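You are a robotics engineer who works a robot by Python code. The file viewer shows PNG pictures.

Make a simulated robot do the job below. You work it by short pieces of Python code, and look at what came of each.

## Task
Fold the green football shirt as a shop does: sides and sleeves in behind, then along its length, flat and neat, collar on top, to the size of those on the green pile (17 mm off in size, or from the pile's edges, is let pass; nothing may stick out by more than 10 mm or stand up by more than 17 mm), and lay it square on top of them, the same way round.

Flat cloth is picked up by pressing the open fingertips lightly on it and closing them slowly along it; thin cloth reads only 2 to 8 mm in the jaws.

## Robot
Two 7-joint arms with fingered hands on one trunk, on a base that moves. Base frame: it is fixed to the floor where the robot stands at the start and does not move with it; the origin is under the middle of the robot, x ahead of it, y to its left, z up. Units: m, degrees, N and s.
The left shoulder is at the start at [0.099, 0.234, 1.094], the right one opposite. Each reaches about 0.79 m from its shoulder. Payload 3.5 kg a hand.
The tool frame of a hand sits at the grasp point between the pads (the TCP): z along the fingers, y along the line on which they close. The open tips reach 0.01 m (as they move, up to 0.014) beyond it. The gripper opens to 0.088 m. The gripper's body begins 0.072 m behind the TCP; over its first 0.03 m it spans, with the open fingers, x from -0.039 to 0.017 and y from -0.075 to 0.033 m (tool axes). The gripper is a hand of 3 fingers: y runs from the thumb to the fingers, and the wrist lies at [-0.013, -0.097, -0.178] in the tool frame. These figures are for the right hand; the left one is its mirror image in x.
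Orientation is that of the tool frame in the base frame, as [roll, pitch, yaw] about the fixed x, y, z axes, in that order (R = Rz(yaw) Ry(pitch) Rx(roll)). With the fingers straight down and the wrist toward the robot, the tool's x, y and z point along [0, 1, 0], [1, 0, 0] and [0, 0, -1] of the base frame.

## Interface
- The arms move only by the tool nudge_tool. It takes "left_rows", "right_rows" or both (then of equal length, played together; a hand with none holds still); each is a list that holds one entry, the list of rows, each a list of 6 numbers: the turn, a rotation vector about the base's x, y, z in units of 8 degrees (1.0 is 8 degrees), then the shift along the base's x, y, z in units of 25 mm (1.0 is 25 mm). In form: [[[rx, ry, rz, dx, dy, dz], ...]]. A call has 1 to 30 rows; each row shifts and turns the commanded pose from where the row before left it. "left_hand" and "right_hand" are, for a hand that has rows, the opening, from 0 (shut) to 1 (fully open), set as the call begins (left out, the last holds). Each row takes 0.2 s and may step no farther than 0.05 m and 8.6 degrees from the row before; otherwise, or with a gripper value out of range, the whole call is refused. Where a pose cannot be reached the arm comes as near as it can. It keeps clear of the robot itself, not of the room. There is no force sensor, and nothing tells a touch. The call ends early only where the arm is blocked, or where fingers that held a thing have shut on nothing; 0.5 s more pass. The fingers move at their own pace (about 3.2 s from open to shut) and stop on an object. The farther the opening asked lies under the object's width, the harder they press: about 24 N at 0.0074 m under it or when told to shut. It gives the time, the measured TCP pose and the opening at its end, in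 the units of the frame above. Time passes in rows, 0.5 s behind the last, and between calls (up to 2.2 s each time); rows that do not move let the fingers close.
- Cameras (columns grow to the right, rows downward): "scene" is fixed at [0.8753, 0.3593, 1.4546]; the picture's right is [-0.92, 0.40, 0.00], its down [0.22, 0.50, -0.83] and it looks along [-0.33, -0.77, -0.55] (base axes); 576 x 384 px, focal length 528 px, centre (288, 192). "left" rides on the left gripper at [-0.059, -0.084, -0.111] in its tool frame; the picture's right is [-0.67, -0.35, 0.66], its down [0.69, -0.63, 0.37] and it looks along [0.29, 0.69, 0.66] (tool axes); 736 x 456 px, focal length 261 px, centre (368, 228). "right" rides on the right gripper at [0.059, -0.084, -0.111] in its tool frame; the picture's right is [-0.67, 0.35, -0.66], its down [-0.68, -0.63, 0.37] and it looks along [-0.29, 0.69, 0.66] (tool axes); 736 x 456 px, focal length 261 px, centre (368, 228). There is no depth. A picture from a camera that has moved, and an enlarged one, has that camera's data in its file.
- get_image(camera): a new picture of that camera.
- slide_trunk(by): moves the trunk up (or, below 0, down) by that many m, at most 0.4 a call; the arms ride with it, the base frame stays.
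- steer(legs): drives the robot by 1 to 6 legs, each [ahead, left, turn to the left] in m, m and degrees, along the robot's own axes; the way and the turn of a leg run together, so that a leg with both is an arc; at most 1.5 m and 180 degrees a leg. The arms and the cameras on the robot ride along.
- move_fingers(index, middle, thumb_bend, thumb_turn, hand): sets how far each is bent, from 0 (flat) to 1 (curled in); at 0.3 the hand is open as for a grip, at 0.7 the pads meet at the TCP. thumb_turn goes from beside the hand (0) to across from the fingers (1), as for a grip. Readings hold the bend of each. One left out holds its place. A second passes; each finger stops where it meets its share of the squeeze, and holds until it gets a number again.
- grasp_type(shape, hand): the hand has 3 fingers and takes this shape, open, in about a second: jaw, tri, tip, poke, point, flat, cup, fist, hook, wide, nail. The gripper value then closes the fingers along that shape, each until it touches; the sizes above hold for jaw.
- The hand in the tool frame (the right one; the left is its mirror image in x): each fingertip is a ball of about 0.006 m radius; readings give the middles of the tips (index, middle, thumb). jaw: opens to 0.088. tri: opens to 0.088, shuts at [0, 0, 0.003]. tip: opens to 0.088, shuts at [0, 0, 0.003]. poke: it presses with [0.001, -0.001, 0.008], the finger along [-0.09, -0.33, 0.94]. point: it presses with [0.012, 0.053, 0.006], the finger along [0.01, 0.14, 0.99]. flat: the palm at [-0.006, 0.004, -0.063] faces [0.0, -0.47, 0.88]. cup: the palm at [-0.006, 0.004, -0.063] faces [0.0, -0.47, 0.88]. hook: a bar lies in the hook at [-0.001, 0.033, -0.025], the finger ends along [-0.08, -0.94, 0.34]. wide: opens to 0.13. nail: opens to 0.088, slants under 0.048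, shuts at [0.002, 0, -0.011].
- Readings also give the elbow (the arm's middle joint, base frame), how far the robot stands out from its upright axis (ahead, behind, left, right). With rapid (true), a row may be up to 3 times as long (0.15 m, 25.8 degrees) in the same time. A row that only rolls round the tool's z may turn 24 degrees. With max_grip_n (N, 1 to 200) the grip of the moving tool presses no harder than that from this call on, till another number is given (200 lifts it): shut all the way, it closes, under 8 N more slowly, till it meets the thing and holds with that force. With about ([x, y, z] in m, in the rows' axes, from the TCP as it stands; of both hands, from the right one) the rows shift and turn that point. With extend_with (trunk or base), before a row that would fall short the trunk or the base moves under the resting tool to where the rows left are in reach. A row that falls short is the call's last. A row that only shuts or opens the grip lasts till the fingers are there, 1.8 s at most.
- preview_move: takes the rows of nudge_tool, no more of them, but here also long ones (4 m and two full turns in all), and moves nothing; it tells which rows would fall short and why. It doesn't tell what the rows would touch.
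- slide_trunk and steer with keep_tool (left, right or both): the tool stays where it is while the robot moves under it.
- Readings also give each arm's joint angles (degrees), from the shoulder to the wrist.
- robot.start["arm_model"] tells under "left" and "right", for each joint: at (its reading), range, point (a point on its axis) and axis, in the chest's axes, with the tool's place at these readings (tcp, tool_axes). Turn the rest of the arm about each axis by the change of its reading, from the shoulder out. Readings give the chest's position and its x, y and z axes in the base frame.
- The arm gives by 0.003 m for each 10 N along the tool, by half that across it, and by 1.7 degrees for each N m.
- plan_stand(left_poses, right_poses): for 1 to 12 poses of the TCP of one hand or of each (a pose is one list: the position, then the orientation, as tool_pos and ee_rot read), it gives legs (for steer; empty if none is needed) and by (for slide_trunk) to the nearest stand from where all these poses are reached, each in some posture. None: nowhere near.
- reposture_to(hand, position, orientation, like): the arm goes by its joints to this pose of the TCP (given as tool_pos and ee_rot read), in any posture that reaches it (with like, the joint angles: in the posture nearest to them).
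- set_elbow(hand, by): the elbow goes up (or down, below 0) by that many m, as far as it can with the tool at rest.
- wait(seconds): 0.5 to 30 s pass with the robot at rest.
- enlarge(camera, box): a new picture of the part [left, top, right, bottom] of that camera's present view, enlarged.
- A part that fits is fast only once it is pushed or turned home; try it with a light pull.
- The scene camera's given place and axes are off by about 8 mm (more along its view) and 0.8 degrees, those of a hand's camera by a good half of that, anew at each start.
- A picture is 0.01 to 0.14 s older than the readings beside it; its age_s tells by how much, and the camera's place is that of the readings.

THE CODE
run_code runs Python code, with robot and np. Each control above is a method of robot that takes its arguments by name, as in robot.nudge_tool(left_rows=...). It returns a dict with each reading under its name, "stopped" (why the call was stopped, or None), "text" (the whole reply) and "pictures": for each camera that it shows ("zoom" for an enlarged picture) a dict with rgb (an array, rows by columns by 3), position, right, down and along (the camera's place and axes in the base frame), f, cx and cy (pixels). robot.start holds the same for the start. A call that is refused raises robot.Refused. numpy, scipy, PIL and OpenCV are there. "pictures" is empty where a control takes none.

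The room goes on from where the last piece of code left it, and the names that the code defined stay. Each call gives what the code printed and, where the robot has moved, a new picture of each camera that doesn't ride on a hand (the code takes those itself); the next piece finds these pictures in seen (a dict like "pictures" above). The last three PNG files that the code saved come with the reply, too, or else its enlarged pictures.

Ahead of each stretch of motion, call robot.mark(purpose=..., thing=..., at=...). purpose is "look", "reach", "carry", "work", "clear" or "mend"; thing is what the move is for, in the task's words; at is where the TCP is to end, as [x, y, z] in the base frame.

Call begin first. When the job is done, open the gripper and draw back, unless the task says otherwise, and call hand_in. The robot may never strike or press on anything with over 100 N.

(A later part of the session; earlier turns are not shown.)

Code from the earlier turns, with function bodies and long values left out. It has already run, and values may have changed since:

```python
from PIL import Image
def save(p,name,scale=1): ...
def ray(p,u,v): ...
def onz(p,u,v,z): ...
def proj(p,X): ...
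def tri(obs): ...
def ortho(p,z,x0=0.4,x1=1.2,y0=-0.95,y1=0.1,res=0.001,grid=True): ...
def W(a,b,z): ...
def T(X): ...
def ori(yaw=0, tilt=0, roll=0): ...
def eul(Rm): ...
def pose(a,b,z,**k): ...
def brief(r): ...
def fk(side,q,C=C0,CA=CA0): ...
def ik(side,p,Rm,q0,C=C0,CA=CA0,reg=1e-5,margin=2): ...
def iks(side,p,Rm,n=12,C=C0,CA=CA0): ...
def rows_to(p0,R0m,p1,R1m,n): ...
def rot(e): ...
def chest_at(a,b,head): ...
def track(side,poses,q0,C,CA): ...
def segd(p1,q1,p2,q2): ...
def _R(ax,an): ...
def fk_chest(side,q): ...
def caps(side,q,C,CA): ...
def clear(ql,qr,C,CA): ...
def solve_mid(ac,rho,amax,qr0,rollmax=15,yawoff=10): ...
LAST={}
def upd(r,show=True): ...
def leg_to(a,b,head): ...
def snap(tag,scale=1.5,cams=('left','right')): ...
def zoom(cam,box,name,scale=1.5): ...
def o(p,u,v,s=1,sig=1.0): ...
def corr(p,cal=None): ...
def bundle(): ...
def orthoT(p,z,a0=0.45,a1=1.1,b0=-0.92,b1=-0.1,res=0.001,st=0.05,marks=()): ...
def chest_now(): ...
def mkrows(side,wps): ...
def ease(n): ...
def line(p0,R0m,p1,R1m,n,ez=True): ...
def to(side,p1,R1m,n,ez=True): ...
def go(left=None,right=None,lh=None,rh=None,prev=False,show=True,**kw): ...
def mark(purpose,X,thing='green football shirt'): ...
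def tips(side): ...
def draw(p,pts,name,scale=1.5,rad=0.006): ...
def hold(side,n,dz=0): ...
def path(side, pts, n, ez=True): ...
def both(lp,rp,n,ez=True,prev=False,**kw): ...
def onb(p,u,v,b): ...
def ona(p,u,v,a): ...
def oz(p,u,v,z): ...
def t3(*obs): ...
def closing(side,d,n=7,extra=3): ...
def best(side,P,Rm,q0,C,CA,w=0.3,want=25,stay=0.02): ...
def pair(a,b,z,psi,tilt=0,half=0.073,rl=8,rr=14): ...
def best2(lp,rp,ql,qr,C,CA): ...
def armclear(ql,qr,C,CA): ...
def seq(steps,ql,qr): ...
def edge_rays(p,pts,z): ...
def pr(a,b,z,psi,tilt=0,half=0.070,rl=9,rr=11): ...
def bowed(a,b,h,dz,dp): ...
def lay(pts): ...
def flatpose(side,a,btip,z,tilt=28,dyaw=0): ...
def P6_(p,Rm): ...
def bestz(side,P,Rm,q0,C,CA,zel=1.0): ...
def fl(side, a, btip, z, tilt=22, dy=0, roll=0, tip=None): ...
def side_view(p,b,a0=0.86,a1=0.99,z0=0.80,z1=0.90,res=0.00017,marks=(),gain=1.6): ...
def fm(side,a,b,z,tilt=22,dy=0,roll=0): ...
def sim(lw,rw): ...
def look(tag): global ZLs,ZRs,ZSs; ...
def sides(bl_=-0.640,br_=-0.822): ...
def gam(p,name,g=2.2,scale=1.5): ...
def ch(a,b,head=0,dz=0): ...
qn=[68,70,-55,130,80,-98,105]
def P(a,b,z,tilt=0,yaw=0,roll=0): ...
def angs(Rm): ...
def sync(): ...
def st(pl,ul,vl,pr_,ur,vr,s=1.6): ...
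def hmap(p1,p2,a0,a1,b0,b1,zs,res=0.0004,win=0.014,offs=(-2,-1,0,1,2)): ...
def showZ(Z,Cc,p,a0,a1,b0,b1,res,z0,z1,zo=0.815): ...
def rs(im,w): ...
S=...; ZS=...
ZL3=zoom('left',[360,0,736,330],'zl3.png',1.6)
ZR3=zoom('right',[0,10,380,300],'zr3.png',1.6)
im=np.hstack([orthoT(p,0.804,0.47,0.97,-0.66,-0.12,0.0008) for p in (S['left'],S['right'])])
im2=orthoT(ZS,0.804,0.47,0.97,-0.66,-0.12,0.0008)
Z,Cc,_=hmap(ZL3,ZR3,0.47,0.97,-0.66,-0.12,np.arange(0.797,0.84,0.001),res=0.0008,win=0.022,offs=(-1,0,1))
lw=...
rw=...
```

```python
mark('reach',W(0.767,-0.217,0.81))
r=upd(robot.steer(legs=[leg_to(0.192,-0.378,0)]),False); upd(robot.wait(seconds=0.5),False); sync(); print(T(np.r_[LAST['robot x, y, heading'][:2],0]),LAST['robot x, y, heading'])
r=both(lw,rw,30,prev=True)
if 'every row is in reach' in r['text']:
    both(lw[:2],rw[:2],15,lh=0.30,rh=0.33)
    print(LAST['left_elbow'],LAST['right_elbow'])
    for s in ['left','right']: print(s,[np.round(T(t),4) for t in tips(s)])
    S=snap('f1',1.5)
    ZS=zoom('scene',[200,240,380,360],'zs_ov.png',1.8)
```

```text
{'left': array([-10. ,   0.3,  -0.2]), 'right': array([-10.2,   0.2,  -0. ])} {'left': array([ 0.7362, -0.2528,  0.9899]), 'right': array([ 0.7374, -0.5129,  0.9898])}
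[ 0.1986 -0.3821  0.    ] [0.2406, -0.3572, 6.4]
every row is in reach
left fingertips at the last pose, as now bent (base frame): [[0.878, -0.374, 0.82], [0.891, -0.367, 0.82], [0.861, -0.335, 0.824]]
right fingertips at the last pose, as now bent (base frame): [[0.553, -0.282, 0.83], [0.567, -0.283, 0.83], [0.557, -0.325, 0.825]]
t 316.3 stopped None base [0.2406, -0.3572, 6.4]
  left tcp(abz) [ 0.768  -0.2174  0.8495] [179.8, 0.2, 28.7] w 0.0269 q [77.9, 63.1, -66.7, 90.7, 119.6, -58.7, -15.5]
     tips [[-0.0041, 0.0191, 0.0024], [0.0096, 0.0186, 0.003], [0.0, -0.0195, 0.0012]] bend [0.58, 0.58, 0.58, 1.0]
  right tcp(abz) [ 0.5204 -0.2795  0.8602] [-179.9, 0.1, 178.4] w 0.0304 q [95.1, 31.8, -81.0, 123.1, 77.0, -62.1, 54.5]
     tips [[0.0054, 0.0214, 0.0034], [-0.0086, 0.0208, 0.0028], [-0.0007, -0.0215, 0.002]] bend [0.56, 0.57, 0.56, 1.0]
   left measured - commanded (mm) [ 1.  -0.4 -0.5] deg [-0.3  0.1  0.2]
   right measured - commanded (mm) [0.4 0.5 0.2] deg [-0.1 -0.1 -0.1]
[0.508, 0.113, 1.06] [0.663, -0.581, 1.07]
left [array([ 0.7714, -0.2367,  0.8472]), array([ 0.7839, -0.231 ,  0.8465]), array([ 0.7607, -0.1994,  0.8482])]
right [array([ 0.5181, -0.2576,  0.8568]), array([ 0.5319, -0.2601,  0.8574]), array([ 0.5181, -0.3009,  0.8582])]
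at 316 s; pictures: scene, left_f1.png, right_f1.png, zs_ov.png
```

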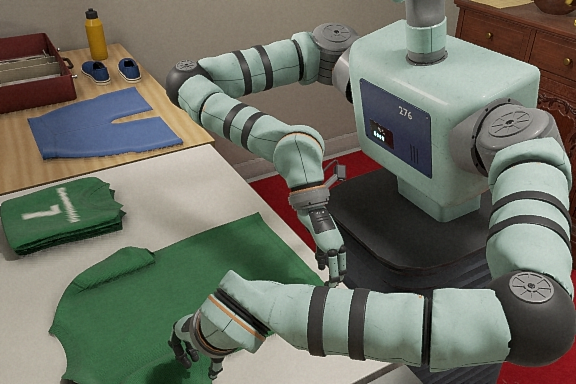

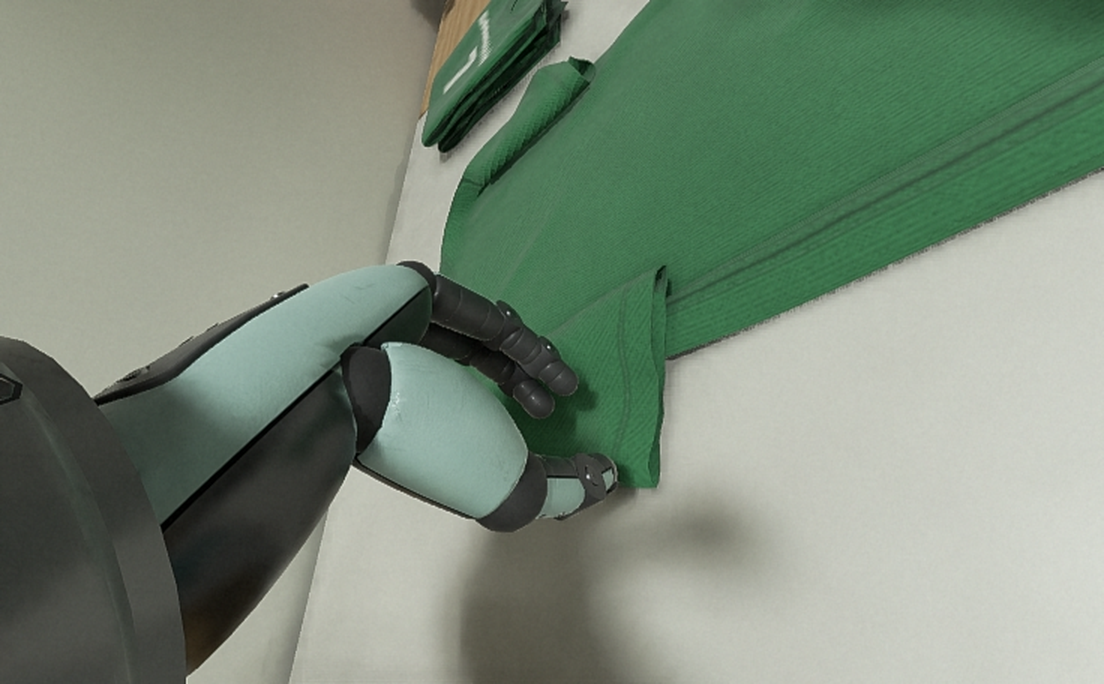

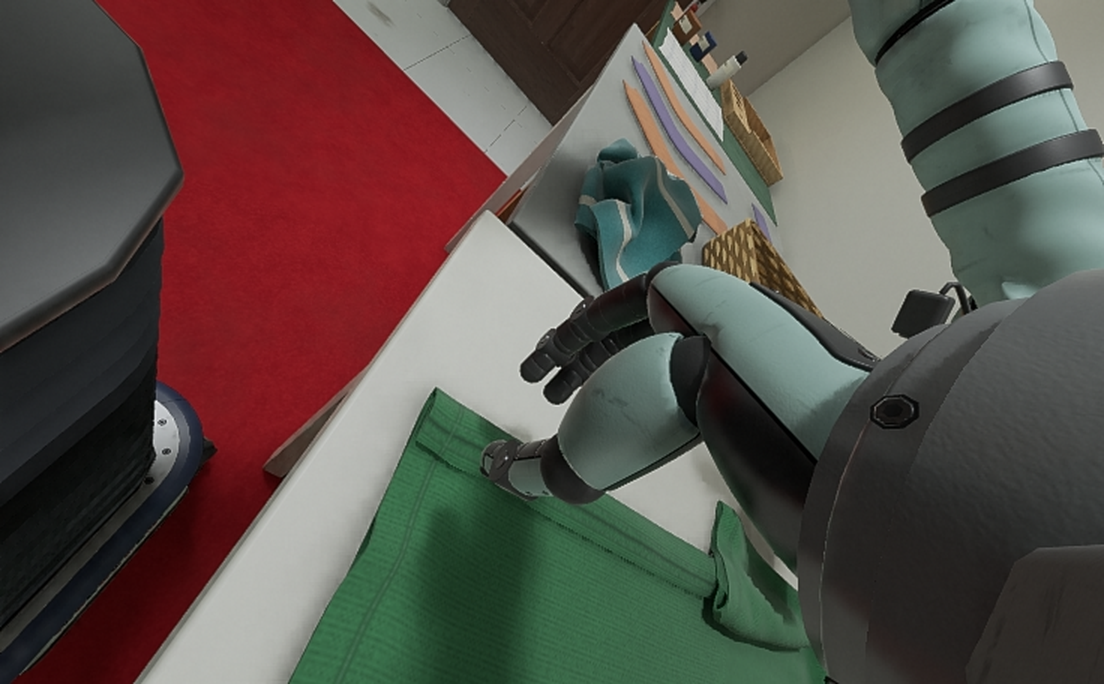

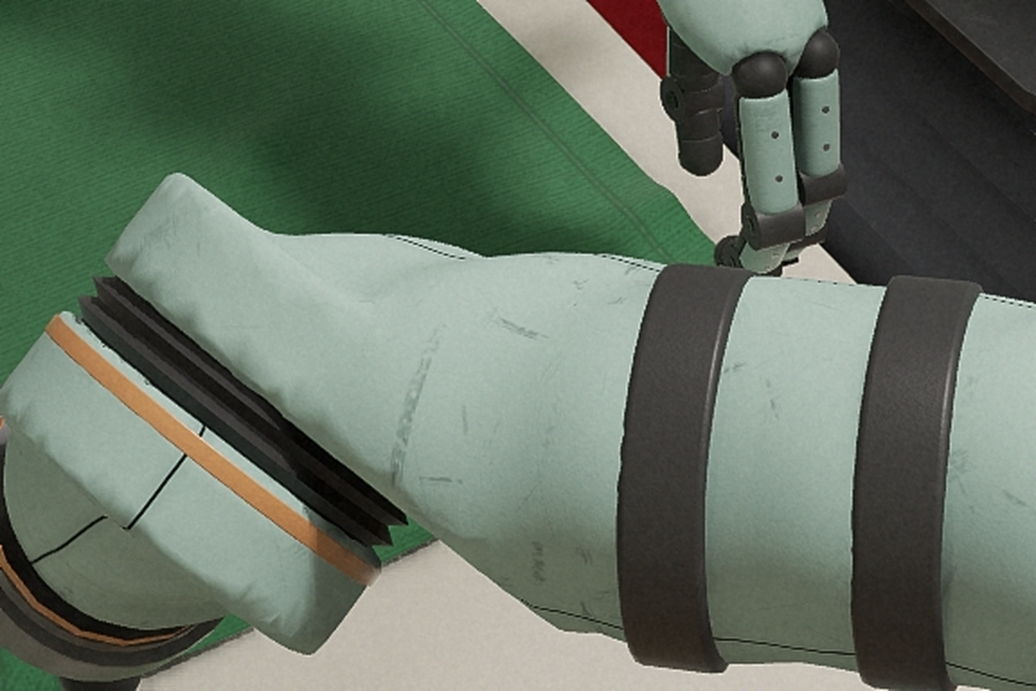

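```python
ZR2=zoom('right',[240,245,360,345],'zr2.png',1.3); ZL2=zoom('left',[380,230,480,340],'tmp.png',1.3)
im=np.hstack([orthoT(ZR2,0.807,0.48,0.58,-0.33,-0.23,0.0002,0.01,marks=[T(t)[:2] for t in tips('right')]),orthoT(ZL2,0.803,0.73,0.83,-0.27,-0.17,0.0002,0.01,marks=[T(t)[:2] for t in tips('left')])])
Image.fromarray(im).save('o.png')
print(t3((S['right'],436/1.5,388/1.5),(ZS_prev if False else P_dummy,0,0)) if False else '')
```

```text
at 316 s; pictures: zr2.png, tmp.png, o.png
```

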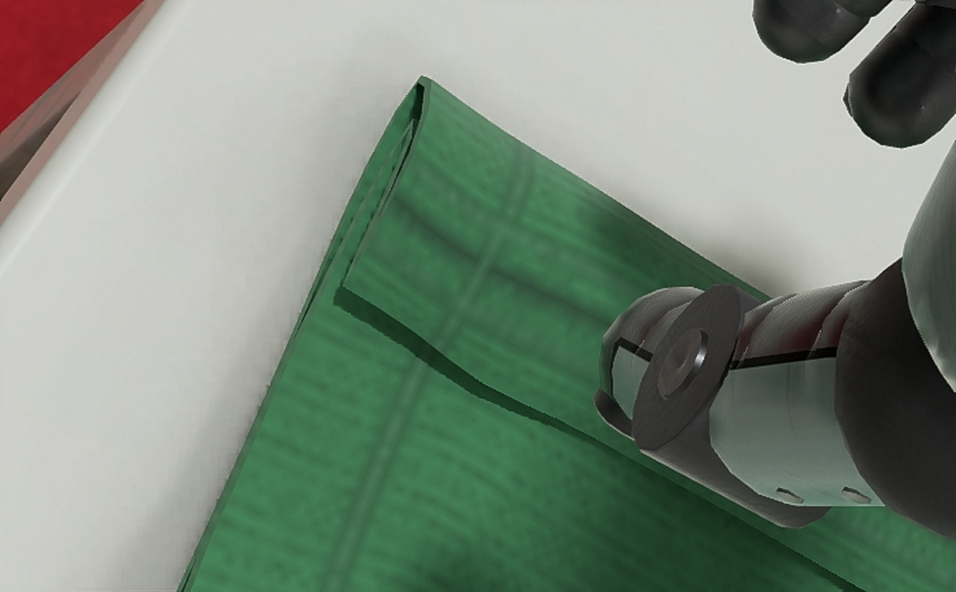

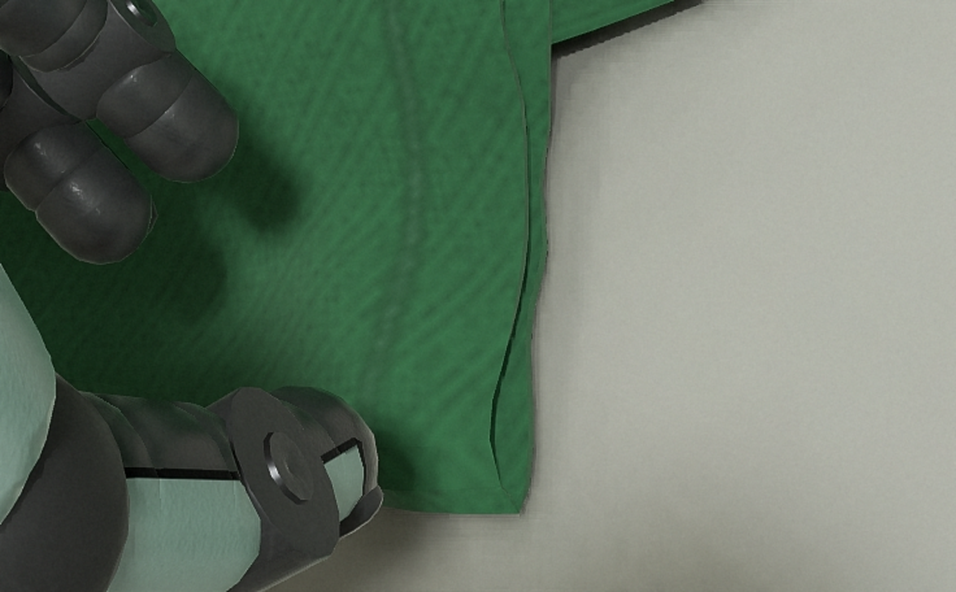

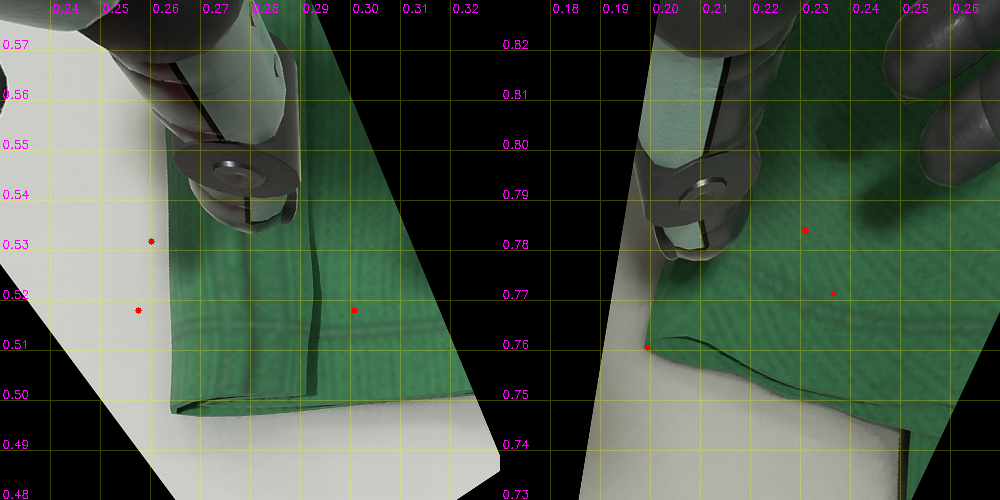

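```python
pl=(0.767,-0.2165); prr=(0.519,-0.286)
both([(pl[0],pl[1],0.83,0,-68,0),(pl[0],pl[1],0.8095,0,-68,0)],[(prr[0],prr[1],0.835,5,86,0),(prr[0],prr[1],0.8122,6,88,0)],6,rh=0.27,show=False)
for s in ['left','right']: print(s,[np.round(T(t),4) for t in tips(s)])
go(left=hold('left',7),right=hold('right',7),lh=0,rh=0,show=False)
mark('work',W(0.80,-0.225,0.90))
both([(0.772,-0.214,0.835,0,-68,0),(0.80,-0.222,0.895,0,-69,0)],[(0.519,-0.287,0.825,6,88,0),(0.518,-0.297,0.845,6,86,0)],7)
S=snap('f2',1.5)
```

```text
left [array([ 0.7712, -0.2366,  0.8089]), array([ 0.7837, -0.2309,  0.8083]), array([ 0.7603, -0.1993,  0.8099])]
right [array([ 0.5149, -0.2675,  0.812 ]), array([ 0.5287, -0.2687,  0.8115]), array([ 0.5182, -0.303 ,  0.8087])]
t 322.8 stopped None base [0.2406, -0.3572, 6.4]
  left tcp(abz) [ 0.8009 -0.2228  0.8952] [-179.9, 0.0, 27.7] w 0.0 q [84.4, 59.3, -65.8, 81.2, 126.7, -67.3, -16.9]
     tips [[-0.0051, -0.0021, 0.0022], [0.0096, 0.0032, 0.0043], [0.0017, -0.0012, 0.0029]] bend [0.72, 0.7, 0.7, 1.0]
  right tcp(abz) [ 0.5176 -0.2968  0.8454] [174.0, -0.1, -177.3] w 0.0 q [87.3, 37.3, -80.7, 126.7, 69.8, -54.1, 45.1]
     tips [[0.0063, 0.0057, 0.0042], [-0.0105, 0.0007, 0.0039], [0.0006, -0.0062, 0.004]] bend [0.67, 0.71, 0.7, 1.0]
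   left measured - commanded (mm) [ 0.9 -0.8  0.2] deg [0.1 0.  0.2]
   right measured - commanded (mm) [-0.4  0.2  0.4] deg [-0.   0.1  0.2]
at 323 s; pictures: scene, left_f2.png, right_f2.png
```

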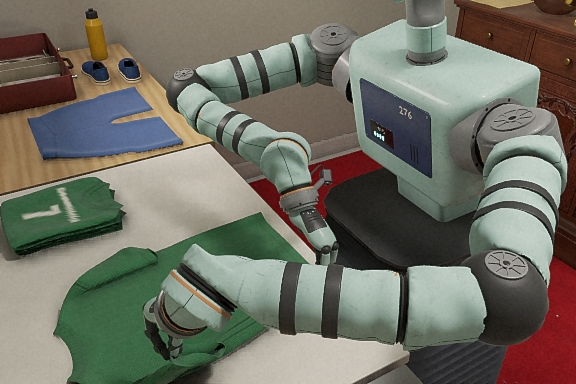

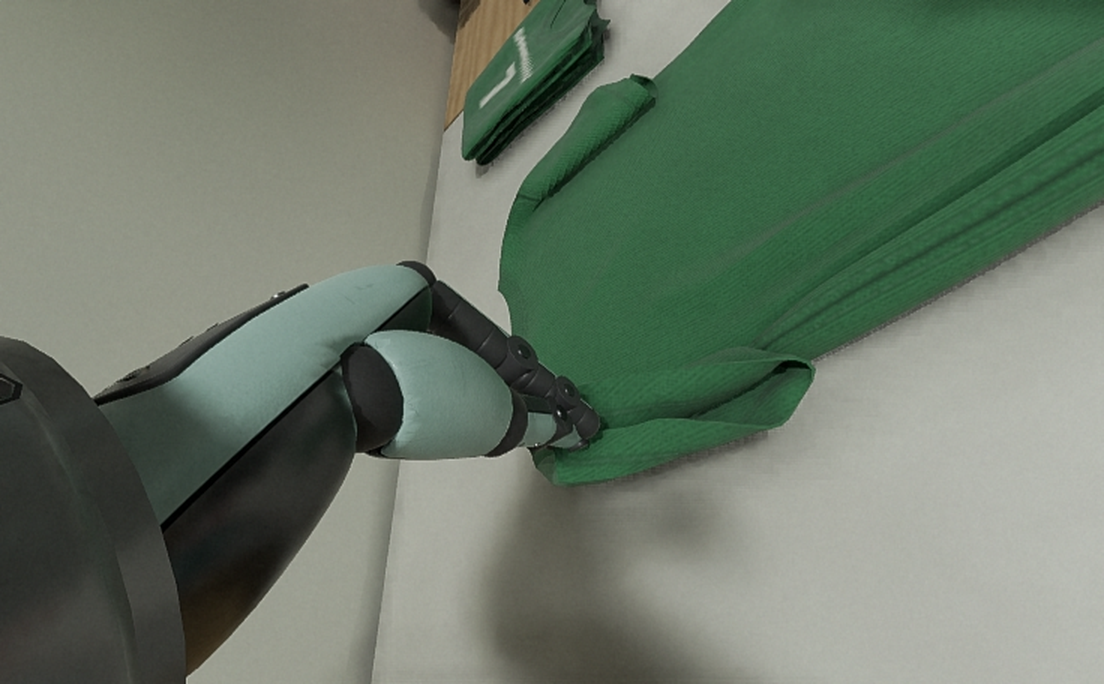

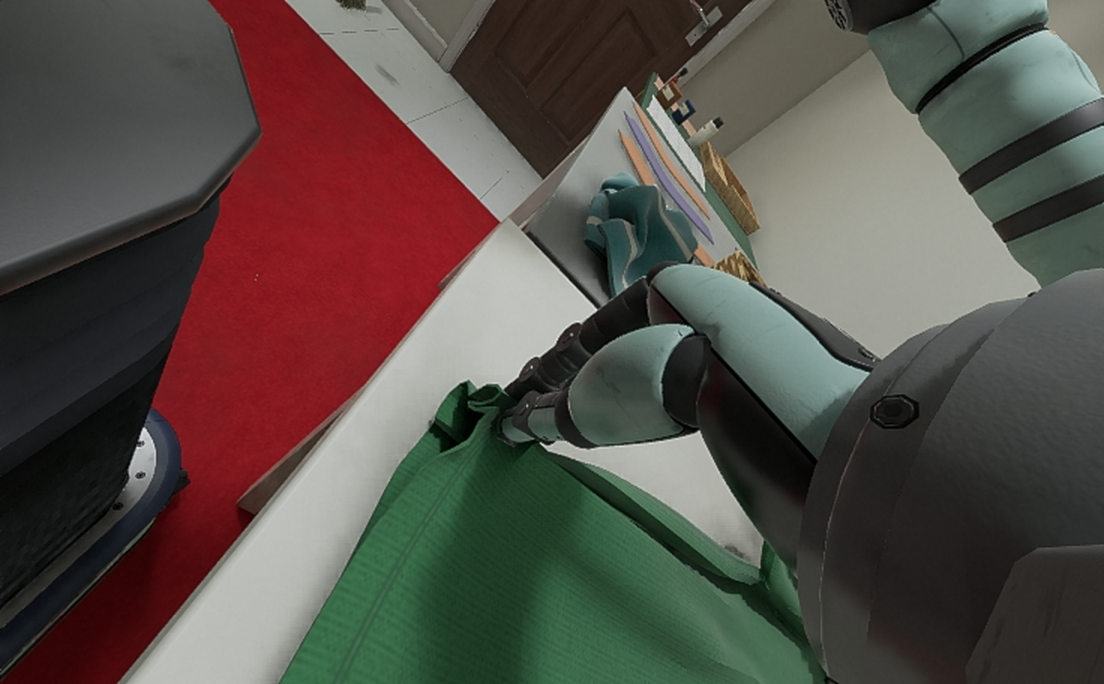

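```python
ZR2=zoom('right',[250,235,380,335],'zr2.png',1.5)
ZL2=zoom('left',[490,30,736,260],'zl2.png',1.5)
```

```text
at 323 s; pictures: zr2.png, zl2.png
```

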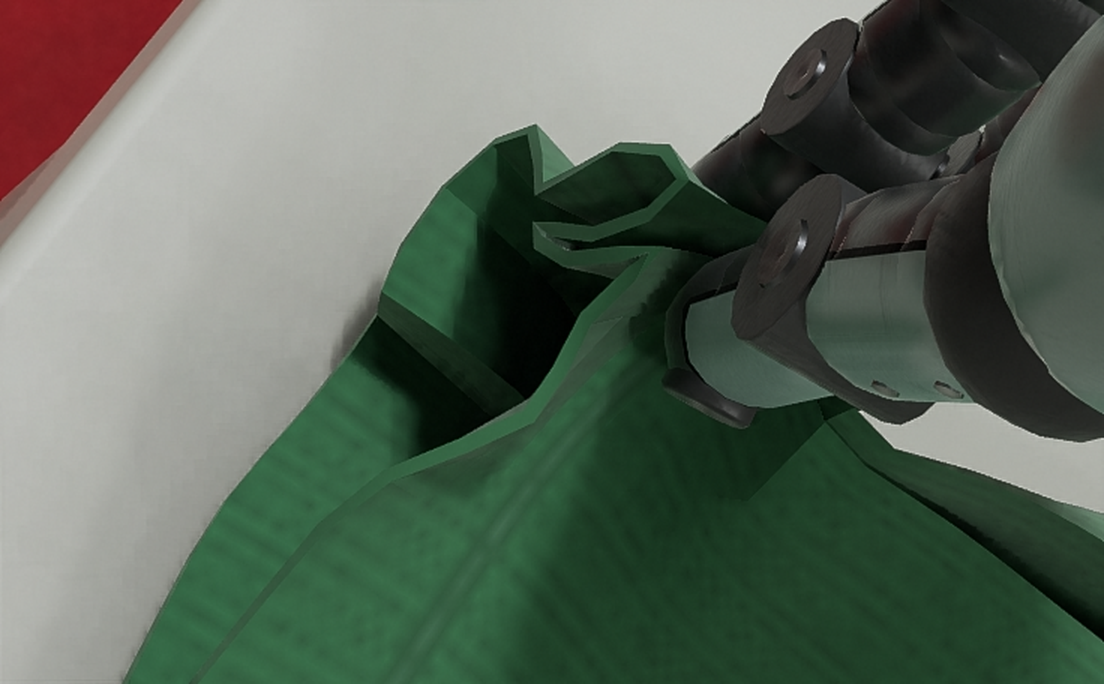

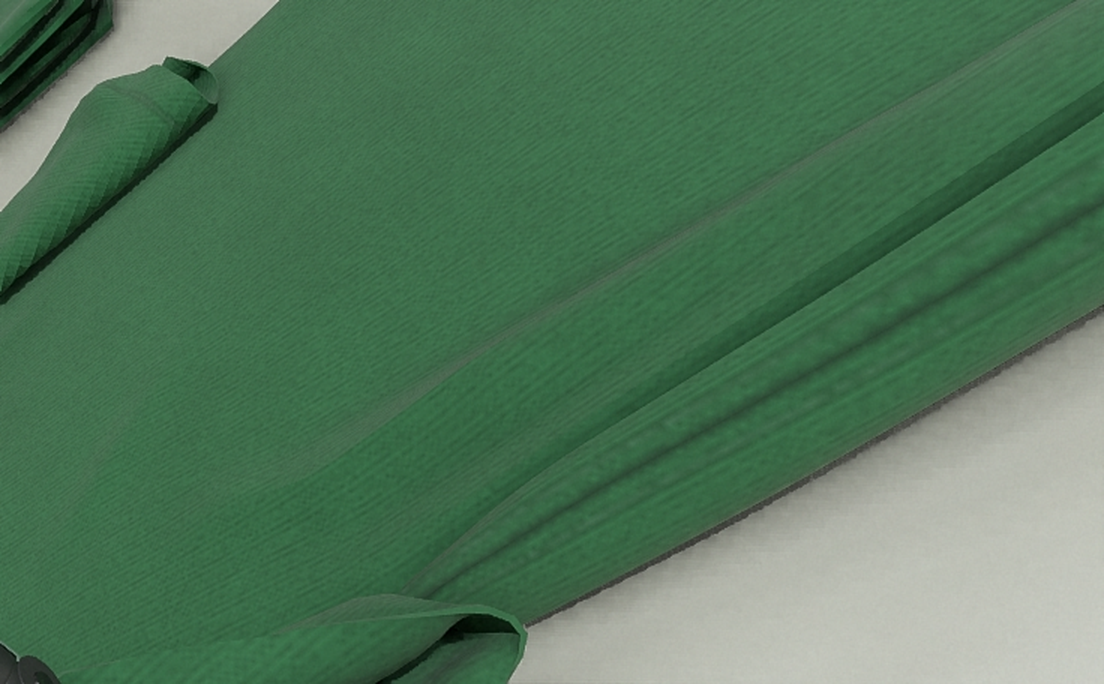

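```python
mark('mend',W(0.518,-0.205,0.83))
both([(0.822,-0.172,0.87,6,-66,0)],[(0.518,-0.283,0.838,12,86,0),(0.518,-0.272,0.826,18,86,0)],6,show=False)
both(None,[(0.518,-0.258,0.822,18,86,0)],4,rh=0.30,show=False)
both(None,[(0.518,-0.235,0.8185,18,86,0),(0.518,-0.205,0.8185,16,86,0),(0.518,-0.215,0.845,4,86,0)],8)
S=snap('f3',1.5)
ZR2=zoom('right',[200,230,400,380],'zr2.png',1.5)
```

```text
Traceback (most recent call last):
  File "code147", line 2, in <module>
    both([(0.822,-0.172,0.87,6,-66,0)],[(0.518,-0.283,0.838,12,86,0),(0.518,-0.272,0.826,18,86,0)],6,show=False)
    ~~~~^^^^^^^^^^^^^^^^^^^^^^^^^^^^^^^^^^^^^^^^^^^^^^^^^^^^^^^^^^^^^^^^^^^^^^^^^^^^^^^^^^^^^^^^^^^^^^^^^^^^^^^^
  File "code22", line 11, in both
    d=np.max([np.linalg.norm(np.diff(P[:,:3],axis=0),axis=1)+0.0015*np.linalg.norm(np.diff(P[:,3:],axis=0),axis=1) for P in Ps.values()],axis=0)+1e-6
      ~~~~~~^^^^^^^^^^^^^^^^^^^^^^^^^^^^^^^^^^^^^^^^^^^^^^^^^^^^^^^^^^^^^^^^^^^^^^^^^^^^^^^^^^^^^^^^^^^^^^^^^^^^^^^^^^^^^^^^^^^^^^^^^^^^^^^^^^^^
ValueError: setting an array element with a sequence. The requested array has an inhomogeneous shape after 1 dimensions. The detected shape was (2,) + inhomogeneous part.
at 323 s; pictures: none, as the robot has not moved
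```

```python
mark('mend',W(0.518,-0.205,0.83))
both([(0.812,-0.195,0.885,3,-67,0),(0.822,-0.172,0.87,6,-66,0)],[(0.518,-0.283,0.838,12,86,0),(0.518,-0.272,0.826,18,86,0)],6,show=False)
both(None,[(0.518,-0.258,0.822,18,86,0)],4,rh=0.30,show=False)
both(None,[(0.518,-0.235,0.8185,18,86,0),(0.518,-0.205,0.8185,16,86,0),(0.518,-0.215,0.845,4,86,0)],8)
S=snap('f3',1.5)
ZR2=zoom('right',[200,230,400,380],'zr2.png',1.5)
```

```text
t 328.4 stopped None base [0.2406, -0.3572, 6.4]
  left tcp(abz) [ 0.8226 -0.1717  0.8695] [174.0, -0.1, 30.5] w 0.0 q [75.8, 60.8, -59.4, 74.3, 131.3, -64.6, -30.2]
     tips [[-0.0051, -0.0021, 0.0022], [0.0096, 0.0032, 0.0043], [0.0017, -0.0012, 0.0029]] bend [0.72, 0.7, 0.7, 1.0]
  right tcp(abz) [ 0.5173 -0.2141  0.8451] [176.0, 0.1, -177.6] w 0.0282 q [91.6, 20.7, -79.7, 112.0, 73.1, -59.0, 47.7]
     tips [[0.0052, 0.019, 0.0032], [-0.009, 0.0211, 0.0025], [-0.0002, -0.02, 0.0022]] bend [0.58, 0.58, 0.57, 1.0]
   right measured - commanded (mm) [-0.7  0.9  0.1] deg [ 0.  -0.1 -0.1]
at 328 s; pictures: scene, left_f3.png, right_f3.png, zr2.png
```

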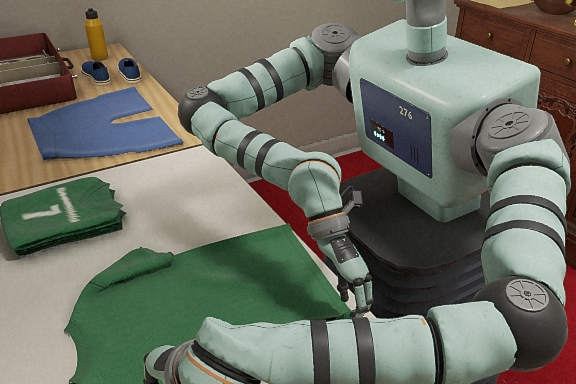

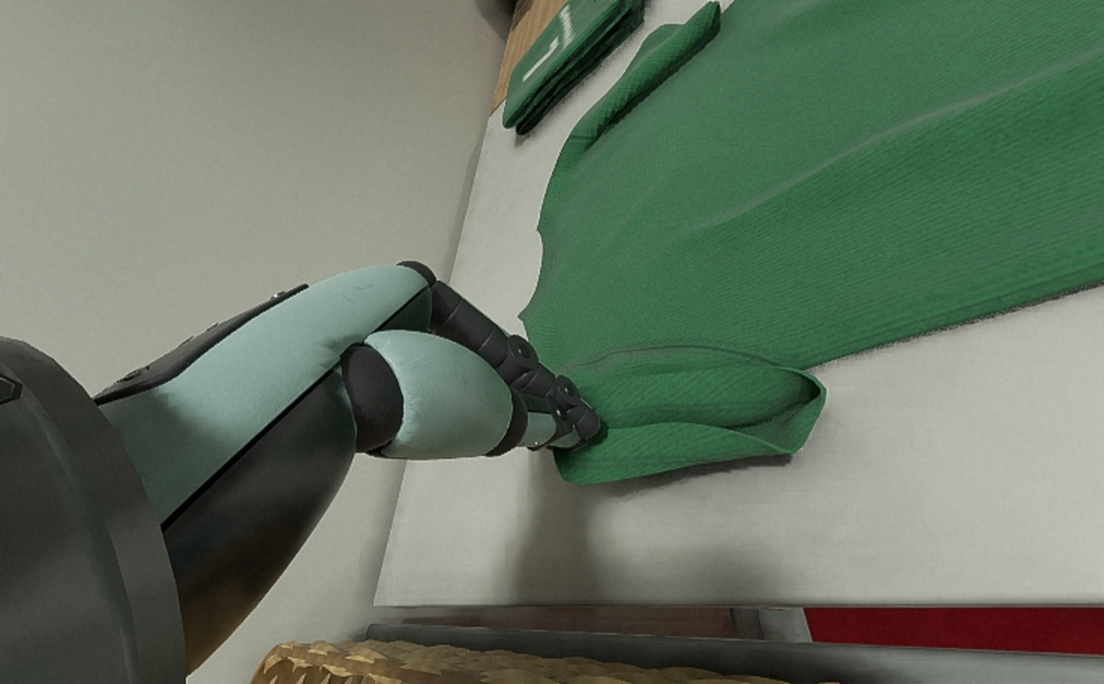

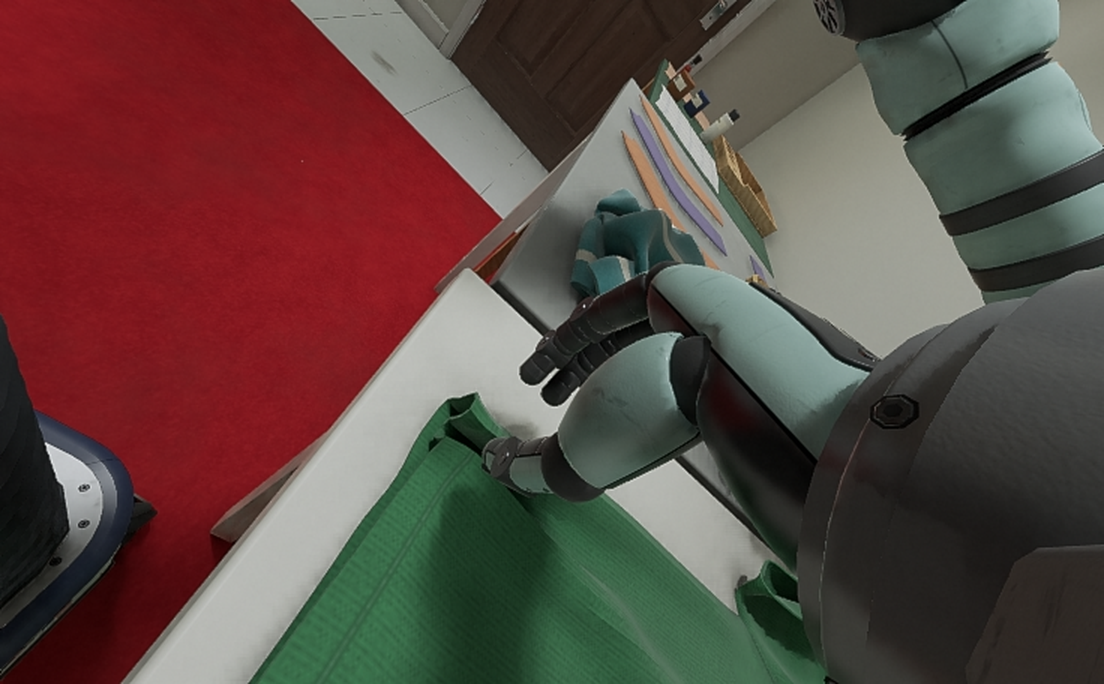

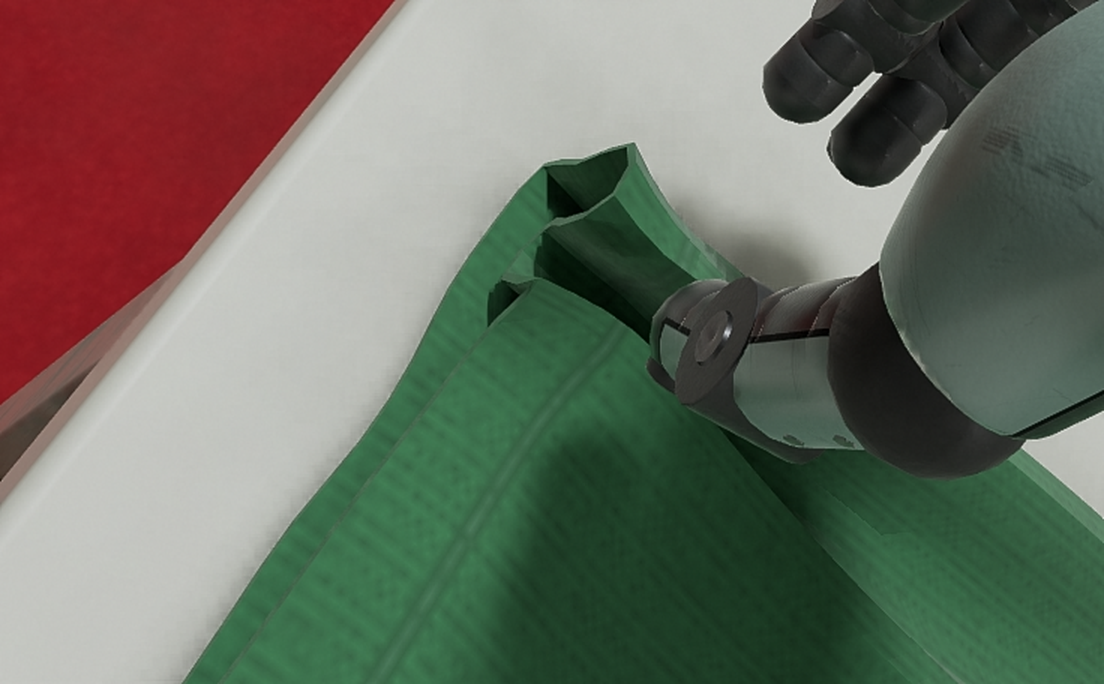

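```python
ZS=zoom('scene',[20,170,380,384],'zs_ov.png',1.8)
im=np.hstack([orthoT(p,0.803,0.45,0.97,-0.62,-0.12,0.001) for p in (ZS,S['left'],S['right'])])
Image.fromarray(im).save('o.png')
Image.fromarray(np.hstack([orthoT(ZR2,z,0.47,0.59,-0.29,-0.17,0.00025,0.01,marks=[T(t)[:2] for t in tips('right')]) for z in (0.801,0.812)])).save('o2.png')
```

```text
at 328 s; pictures: zs_ov.png, o.png, o2.png
```

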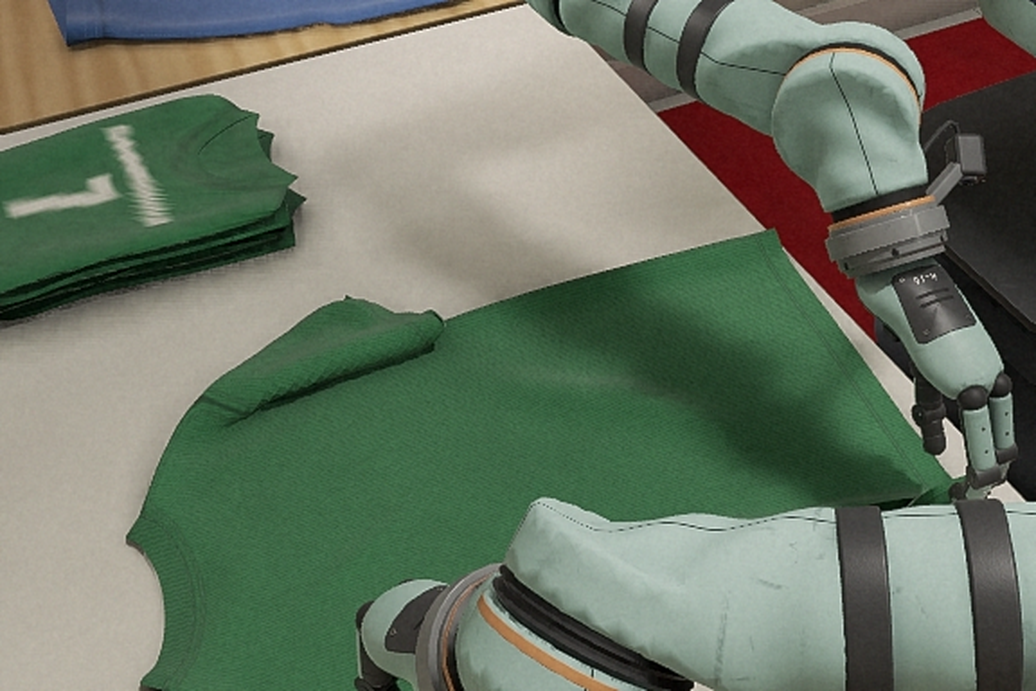

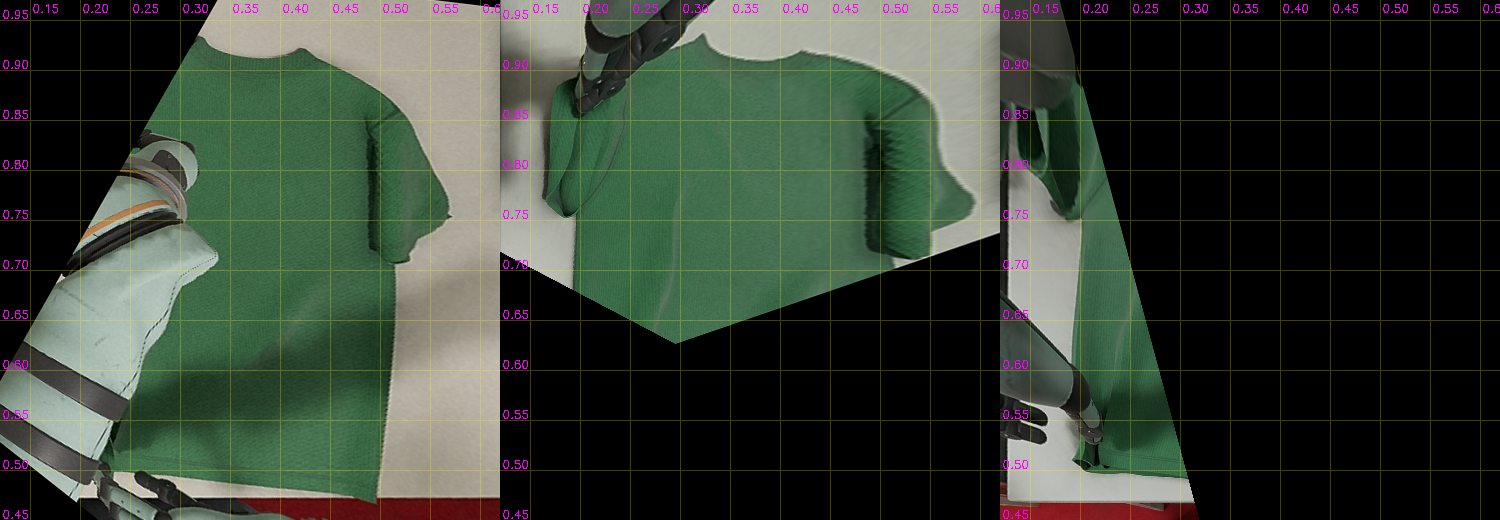

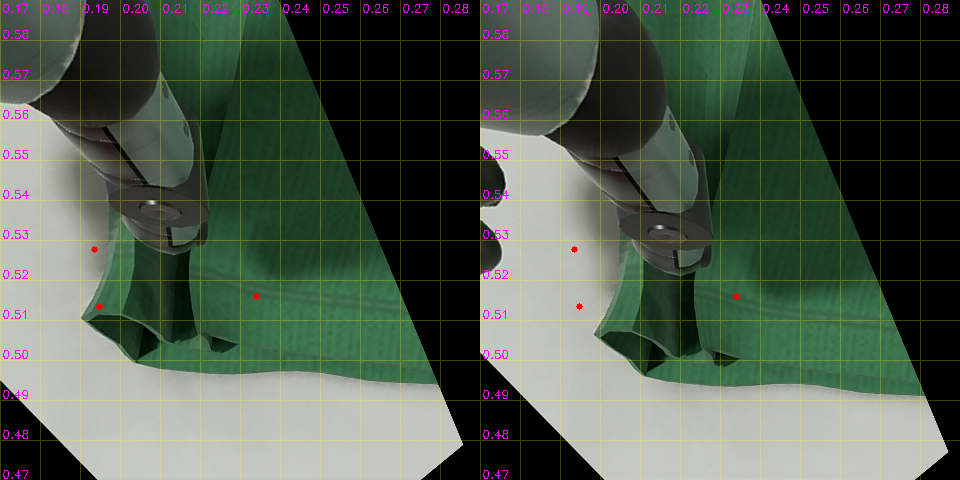

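```python
SH=dict(o=np.array([0.928,-0.369]),ang=-4.9)
def sh(x,y):
    t=np.radians(SH['ang']); f=np.array([np.cos(t),np.sin(t)]); v=np.array([-np.sin(t),np.cos(t)]); return tuple(SH['o']-y*f+x*v)
def ish(a,b):
    t=np.radians(SH['ang']); f=np.array([np.cos(t),np.sin(t)]); v=np.array([-np.sin(t),np.cos(t)]); d=np.array([a,b])-SH['o']; return np.round([d@v,-d@f],4)
mark('reach',W(0.521,-0.199,0.812))
both(None,[(0.521,-0.199,0.832,0,86,0),(0.521,-0.199,0.8125,0,86,0)],5,rh=0.2,show=False)
print([np.round(T(t),4) for t in tips('right')])
za=zoom('right',[250,235,380,335],'za.png',1.3)
go(right=hold('right',6),rh=0,show=False)
mark('work',W(*sh(0.10,0.118),0.925))
both([(*sh(0.16,0.12),0.90,3,-68,0),(*sh(0.10,0.118),0.925,0,-72,0)],[(*sh(0.132,0.42),0.835,2,86,0),(*sh(0.095,0.421),0.862,4,85,0)],8)
S=snap('f4',1.5)
```

```text
[array([ 0.5174, -0.1841,  0.8094]), array([ 0.531 , -0.1863,  0.8086]), array([ 0.5197, -0.2141,  0.8096])]
t 335.5 stopped None base [0.2406, -0.3572, 6.4]
  left tcp(abz) [ 0.8194 -0.2596  0.9246] [180.0, 0.2, 24.4] w 0.0 q [90.1, 52.4, -65.7, 72.8, 130.5, -73.3, -17.3]
     tips [[-0.0051, -0.0021, 0.0022], [0.0092, 0.0043, 0.0039], [0.0018, -0.0003, 0.0025]] bend [0.72, 0.7, 0.7, 1.0]
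  right tcp(abz) [ 0.5173 -0.2386  0.8621] [176.1, -0.2, -178.6] w 0.0 q [92.7, 25.7, -78.5, 117.5, 75.0, -60.2, 50.0]
     tips [[0.0071, -0.0012, 0.0025], [-0.0097, 0.0007, 0.0025], [-0.002, -0.0015, 0.0003]] bend [0.71, 0.71, 0.73, 1.0]
   left measured - commanded (mm) [ 0.4 -0.3 -0.4] deg [-0.1  0.2 -0.1]
   right measured - commanded (mm) [ 0.7 -0.2  0.1] deg [-0.1  0.2 -0.1]
at 336 s; pictures: scene, za.png, left_f4.png, right_f4.png
```

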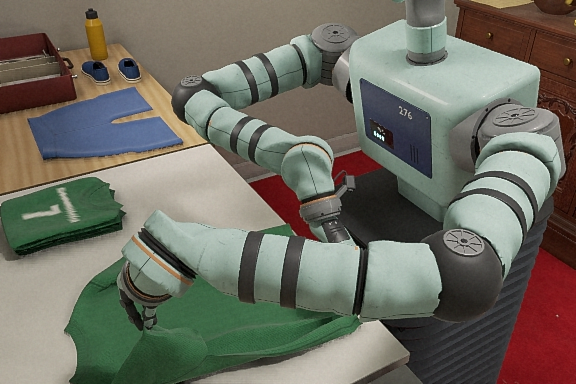

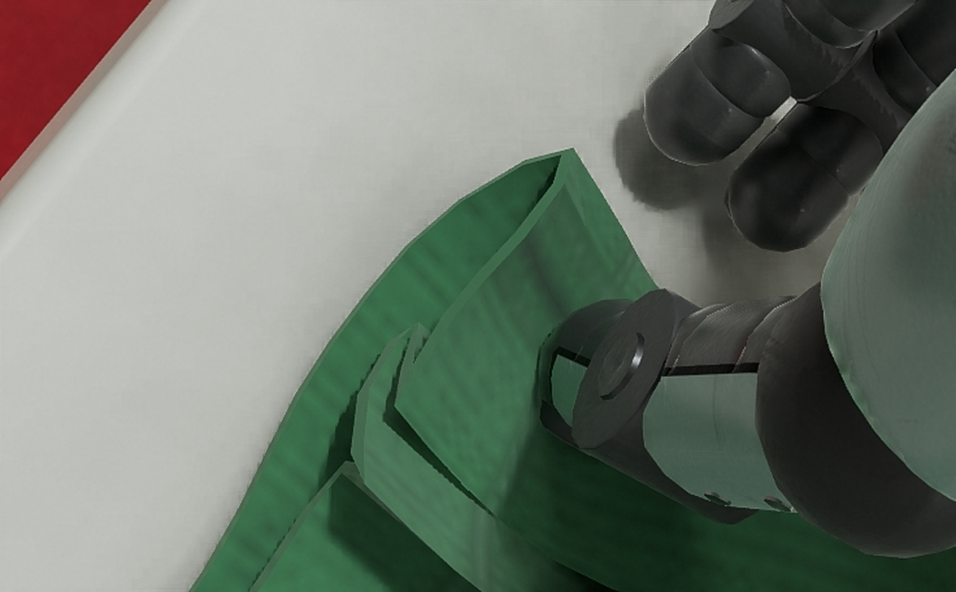

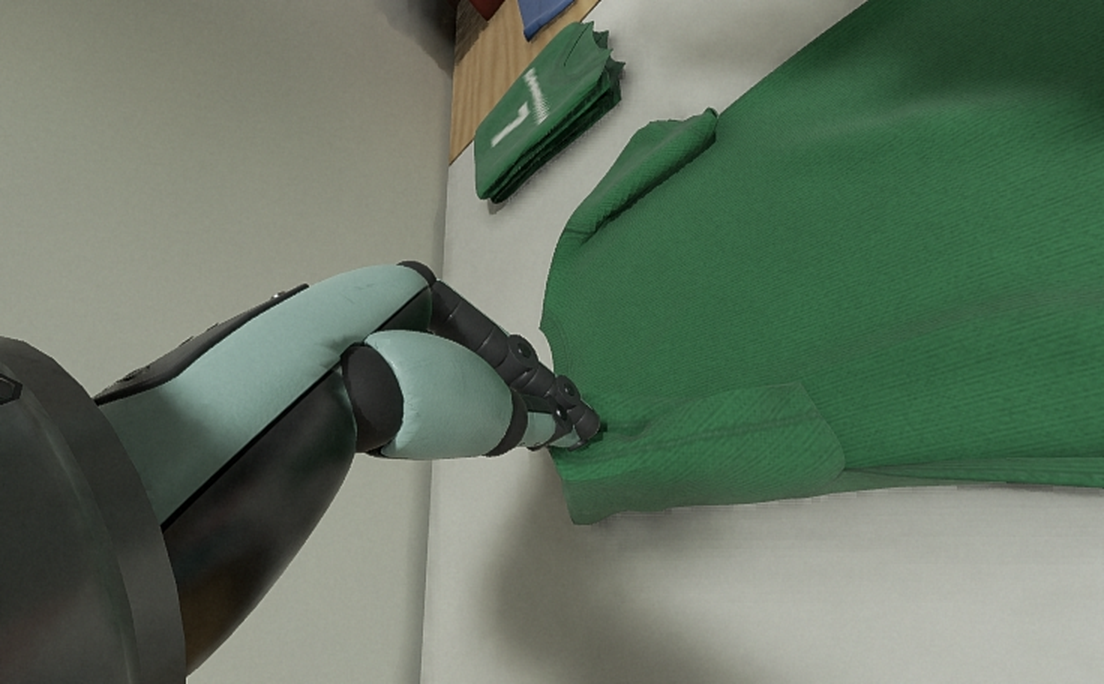

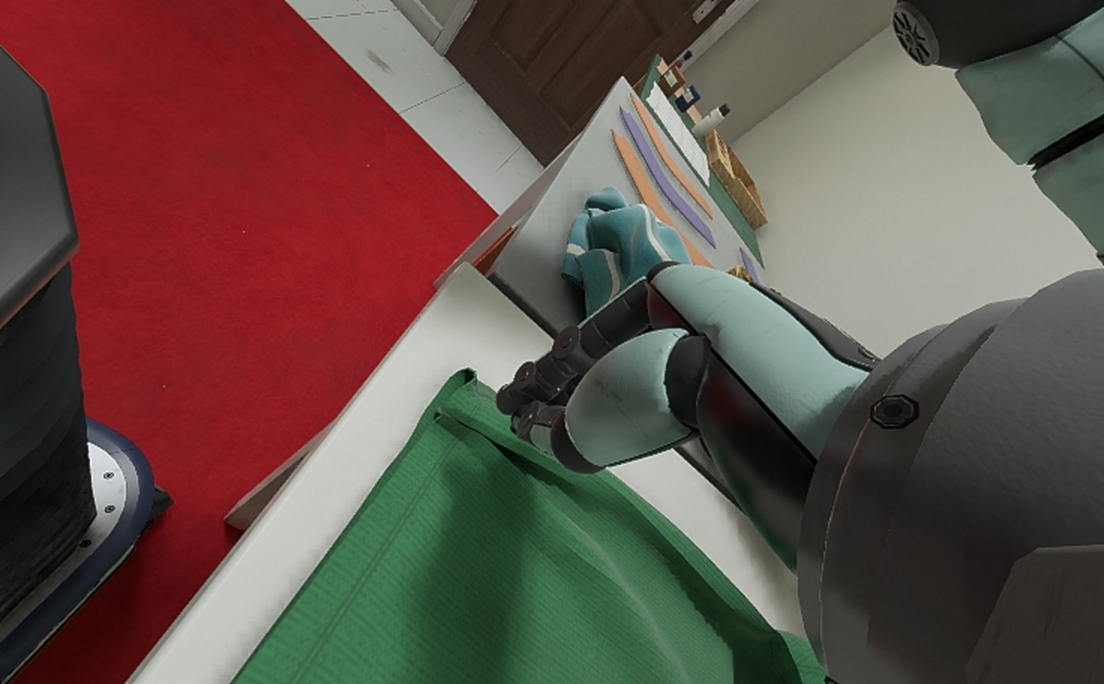

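```python
ZR2=zoom('right',[250,230,400,340],'zr2.png',1.5)
ZS2=zoom('scene',[250,280,390,380],'zs2.png',1.8)
Image.fromarray(np.hstack([orthoT(ZR2,z,0.47,0.62,-0.29,-0.16,0.00025,0.01) for z in (0.801,0.810)])).save('o2.png')
```

```text
at 336 s; pictures: zr2.png, zs2.png, o2.png
```

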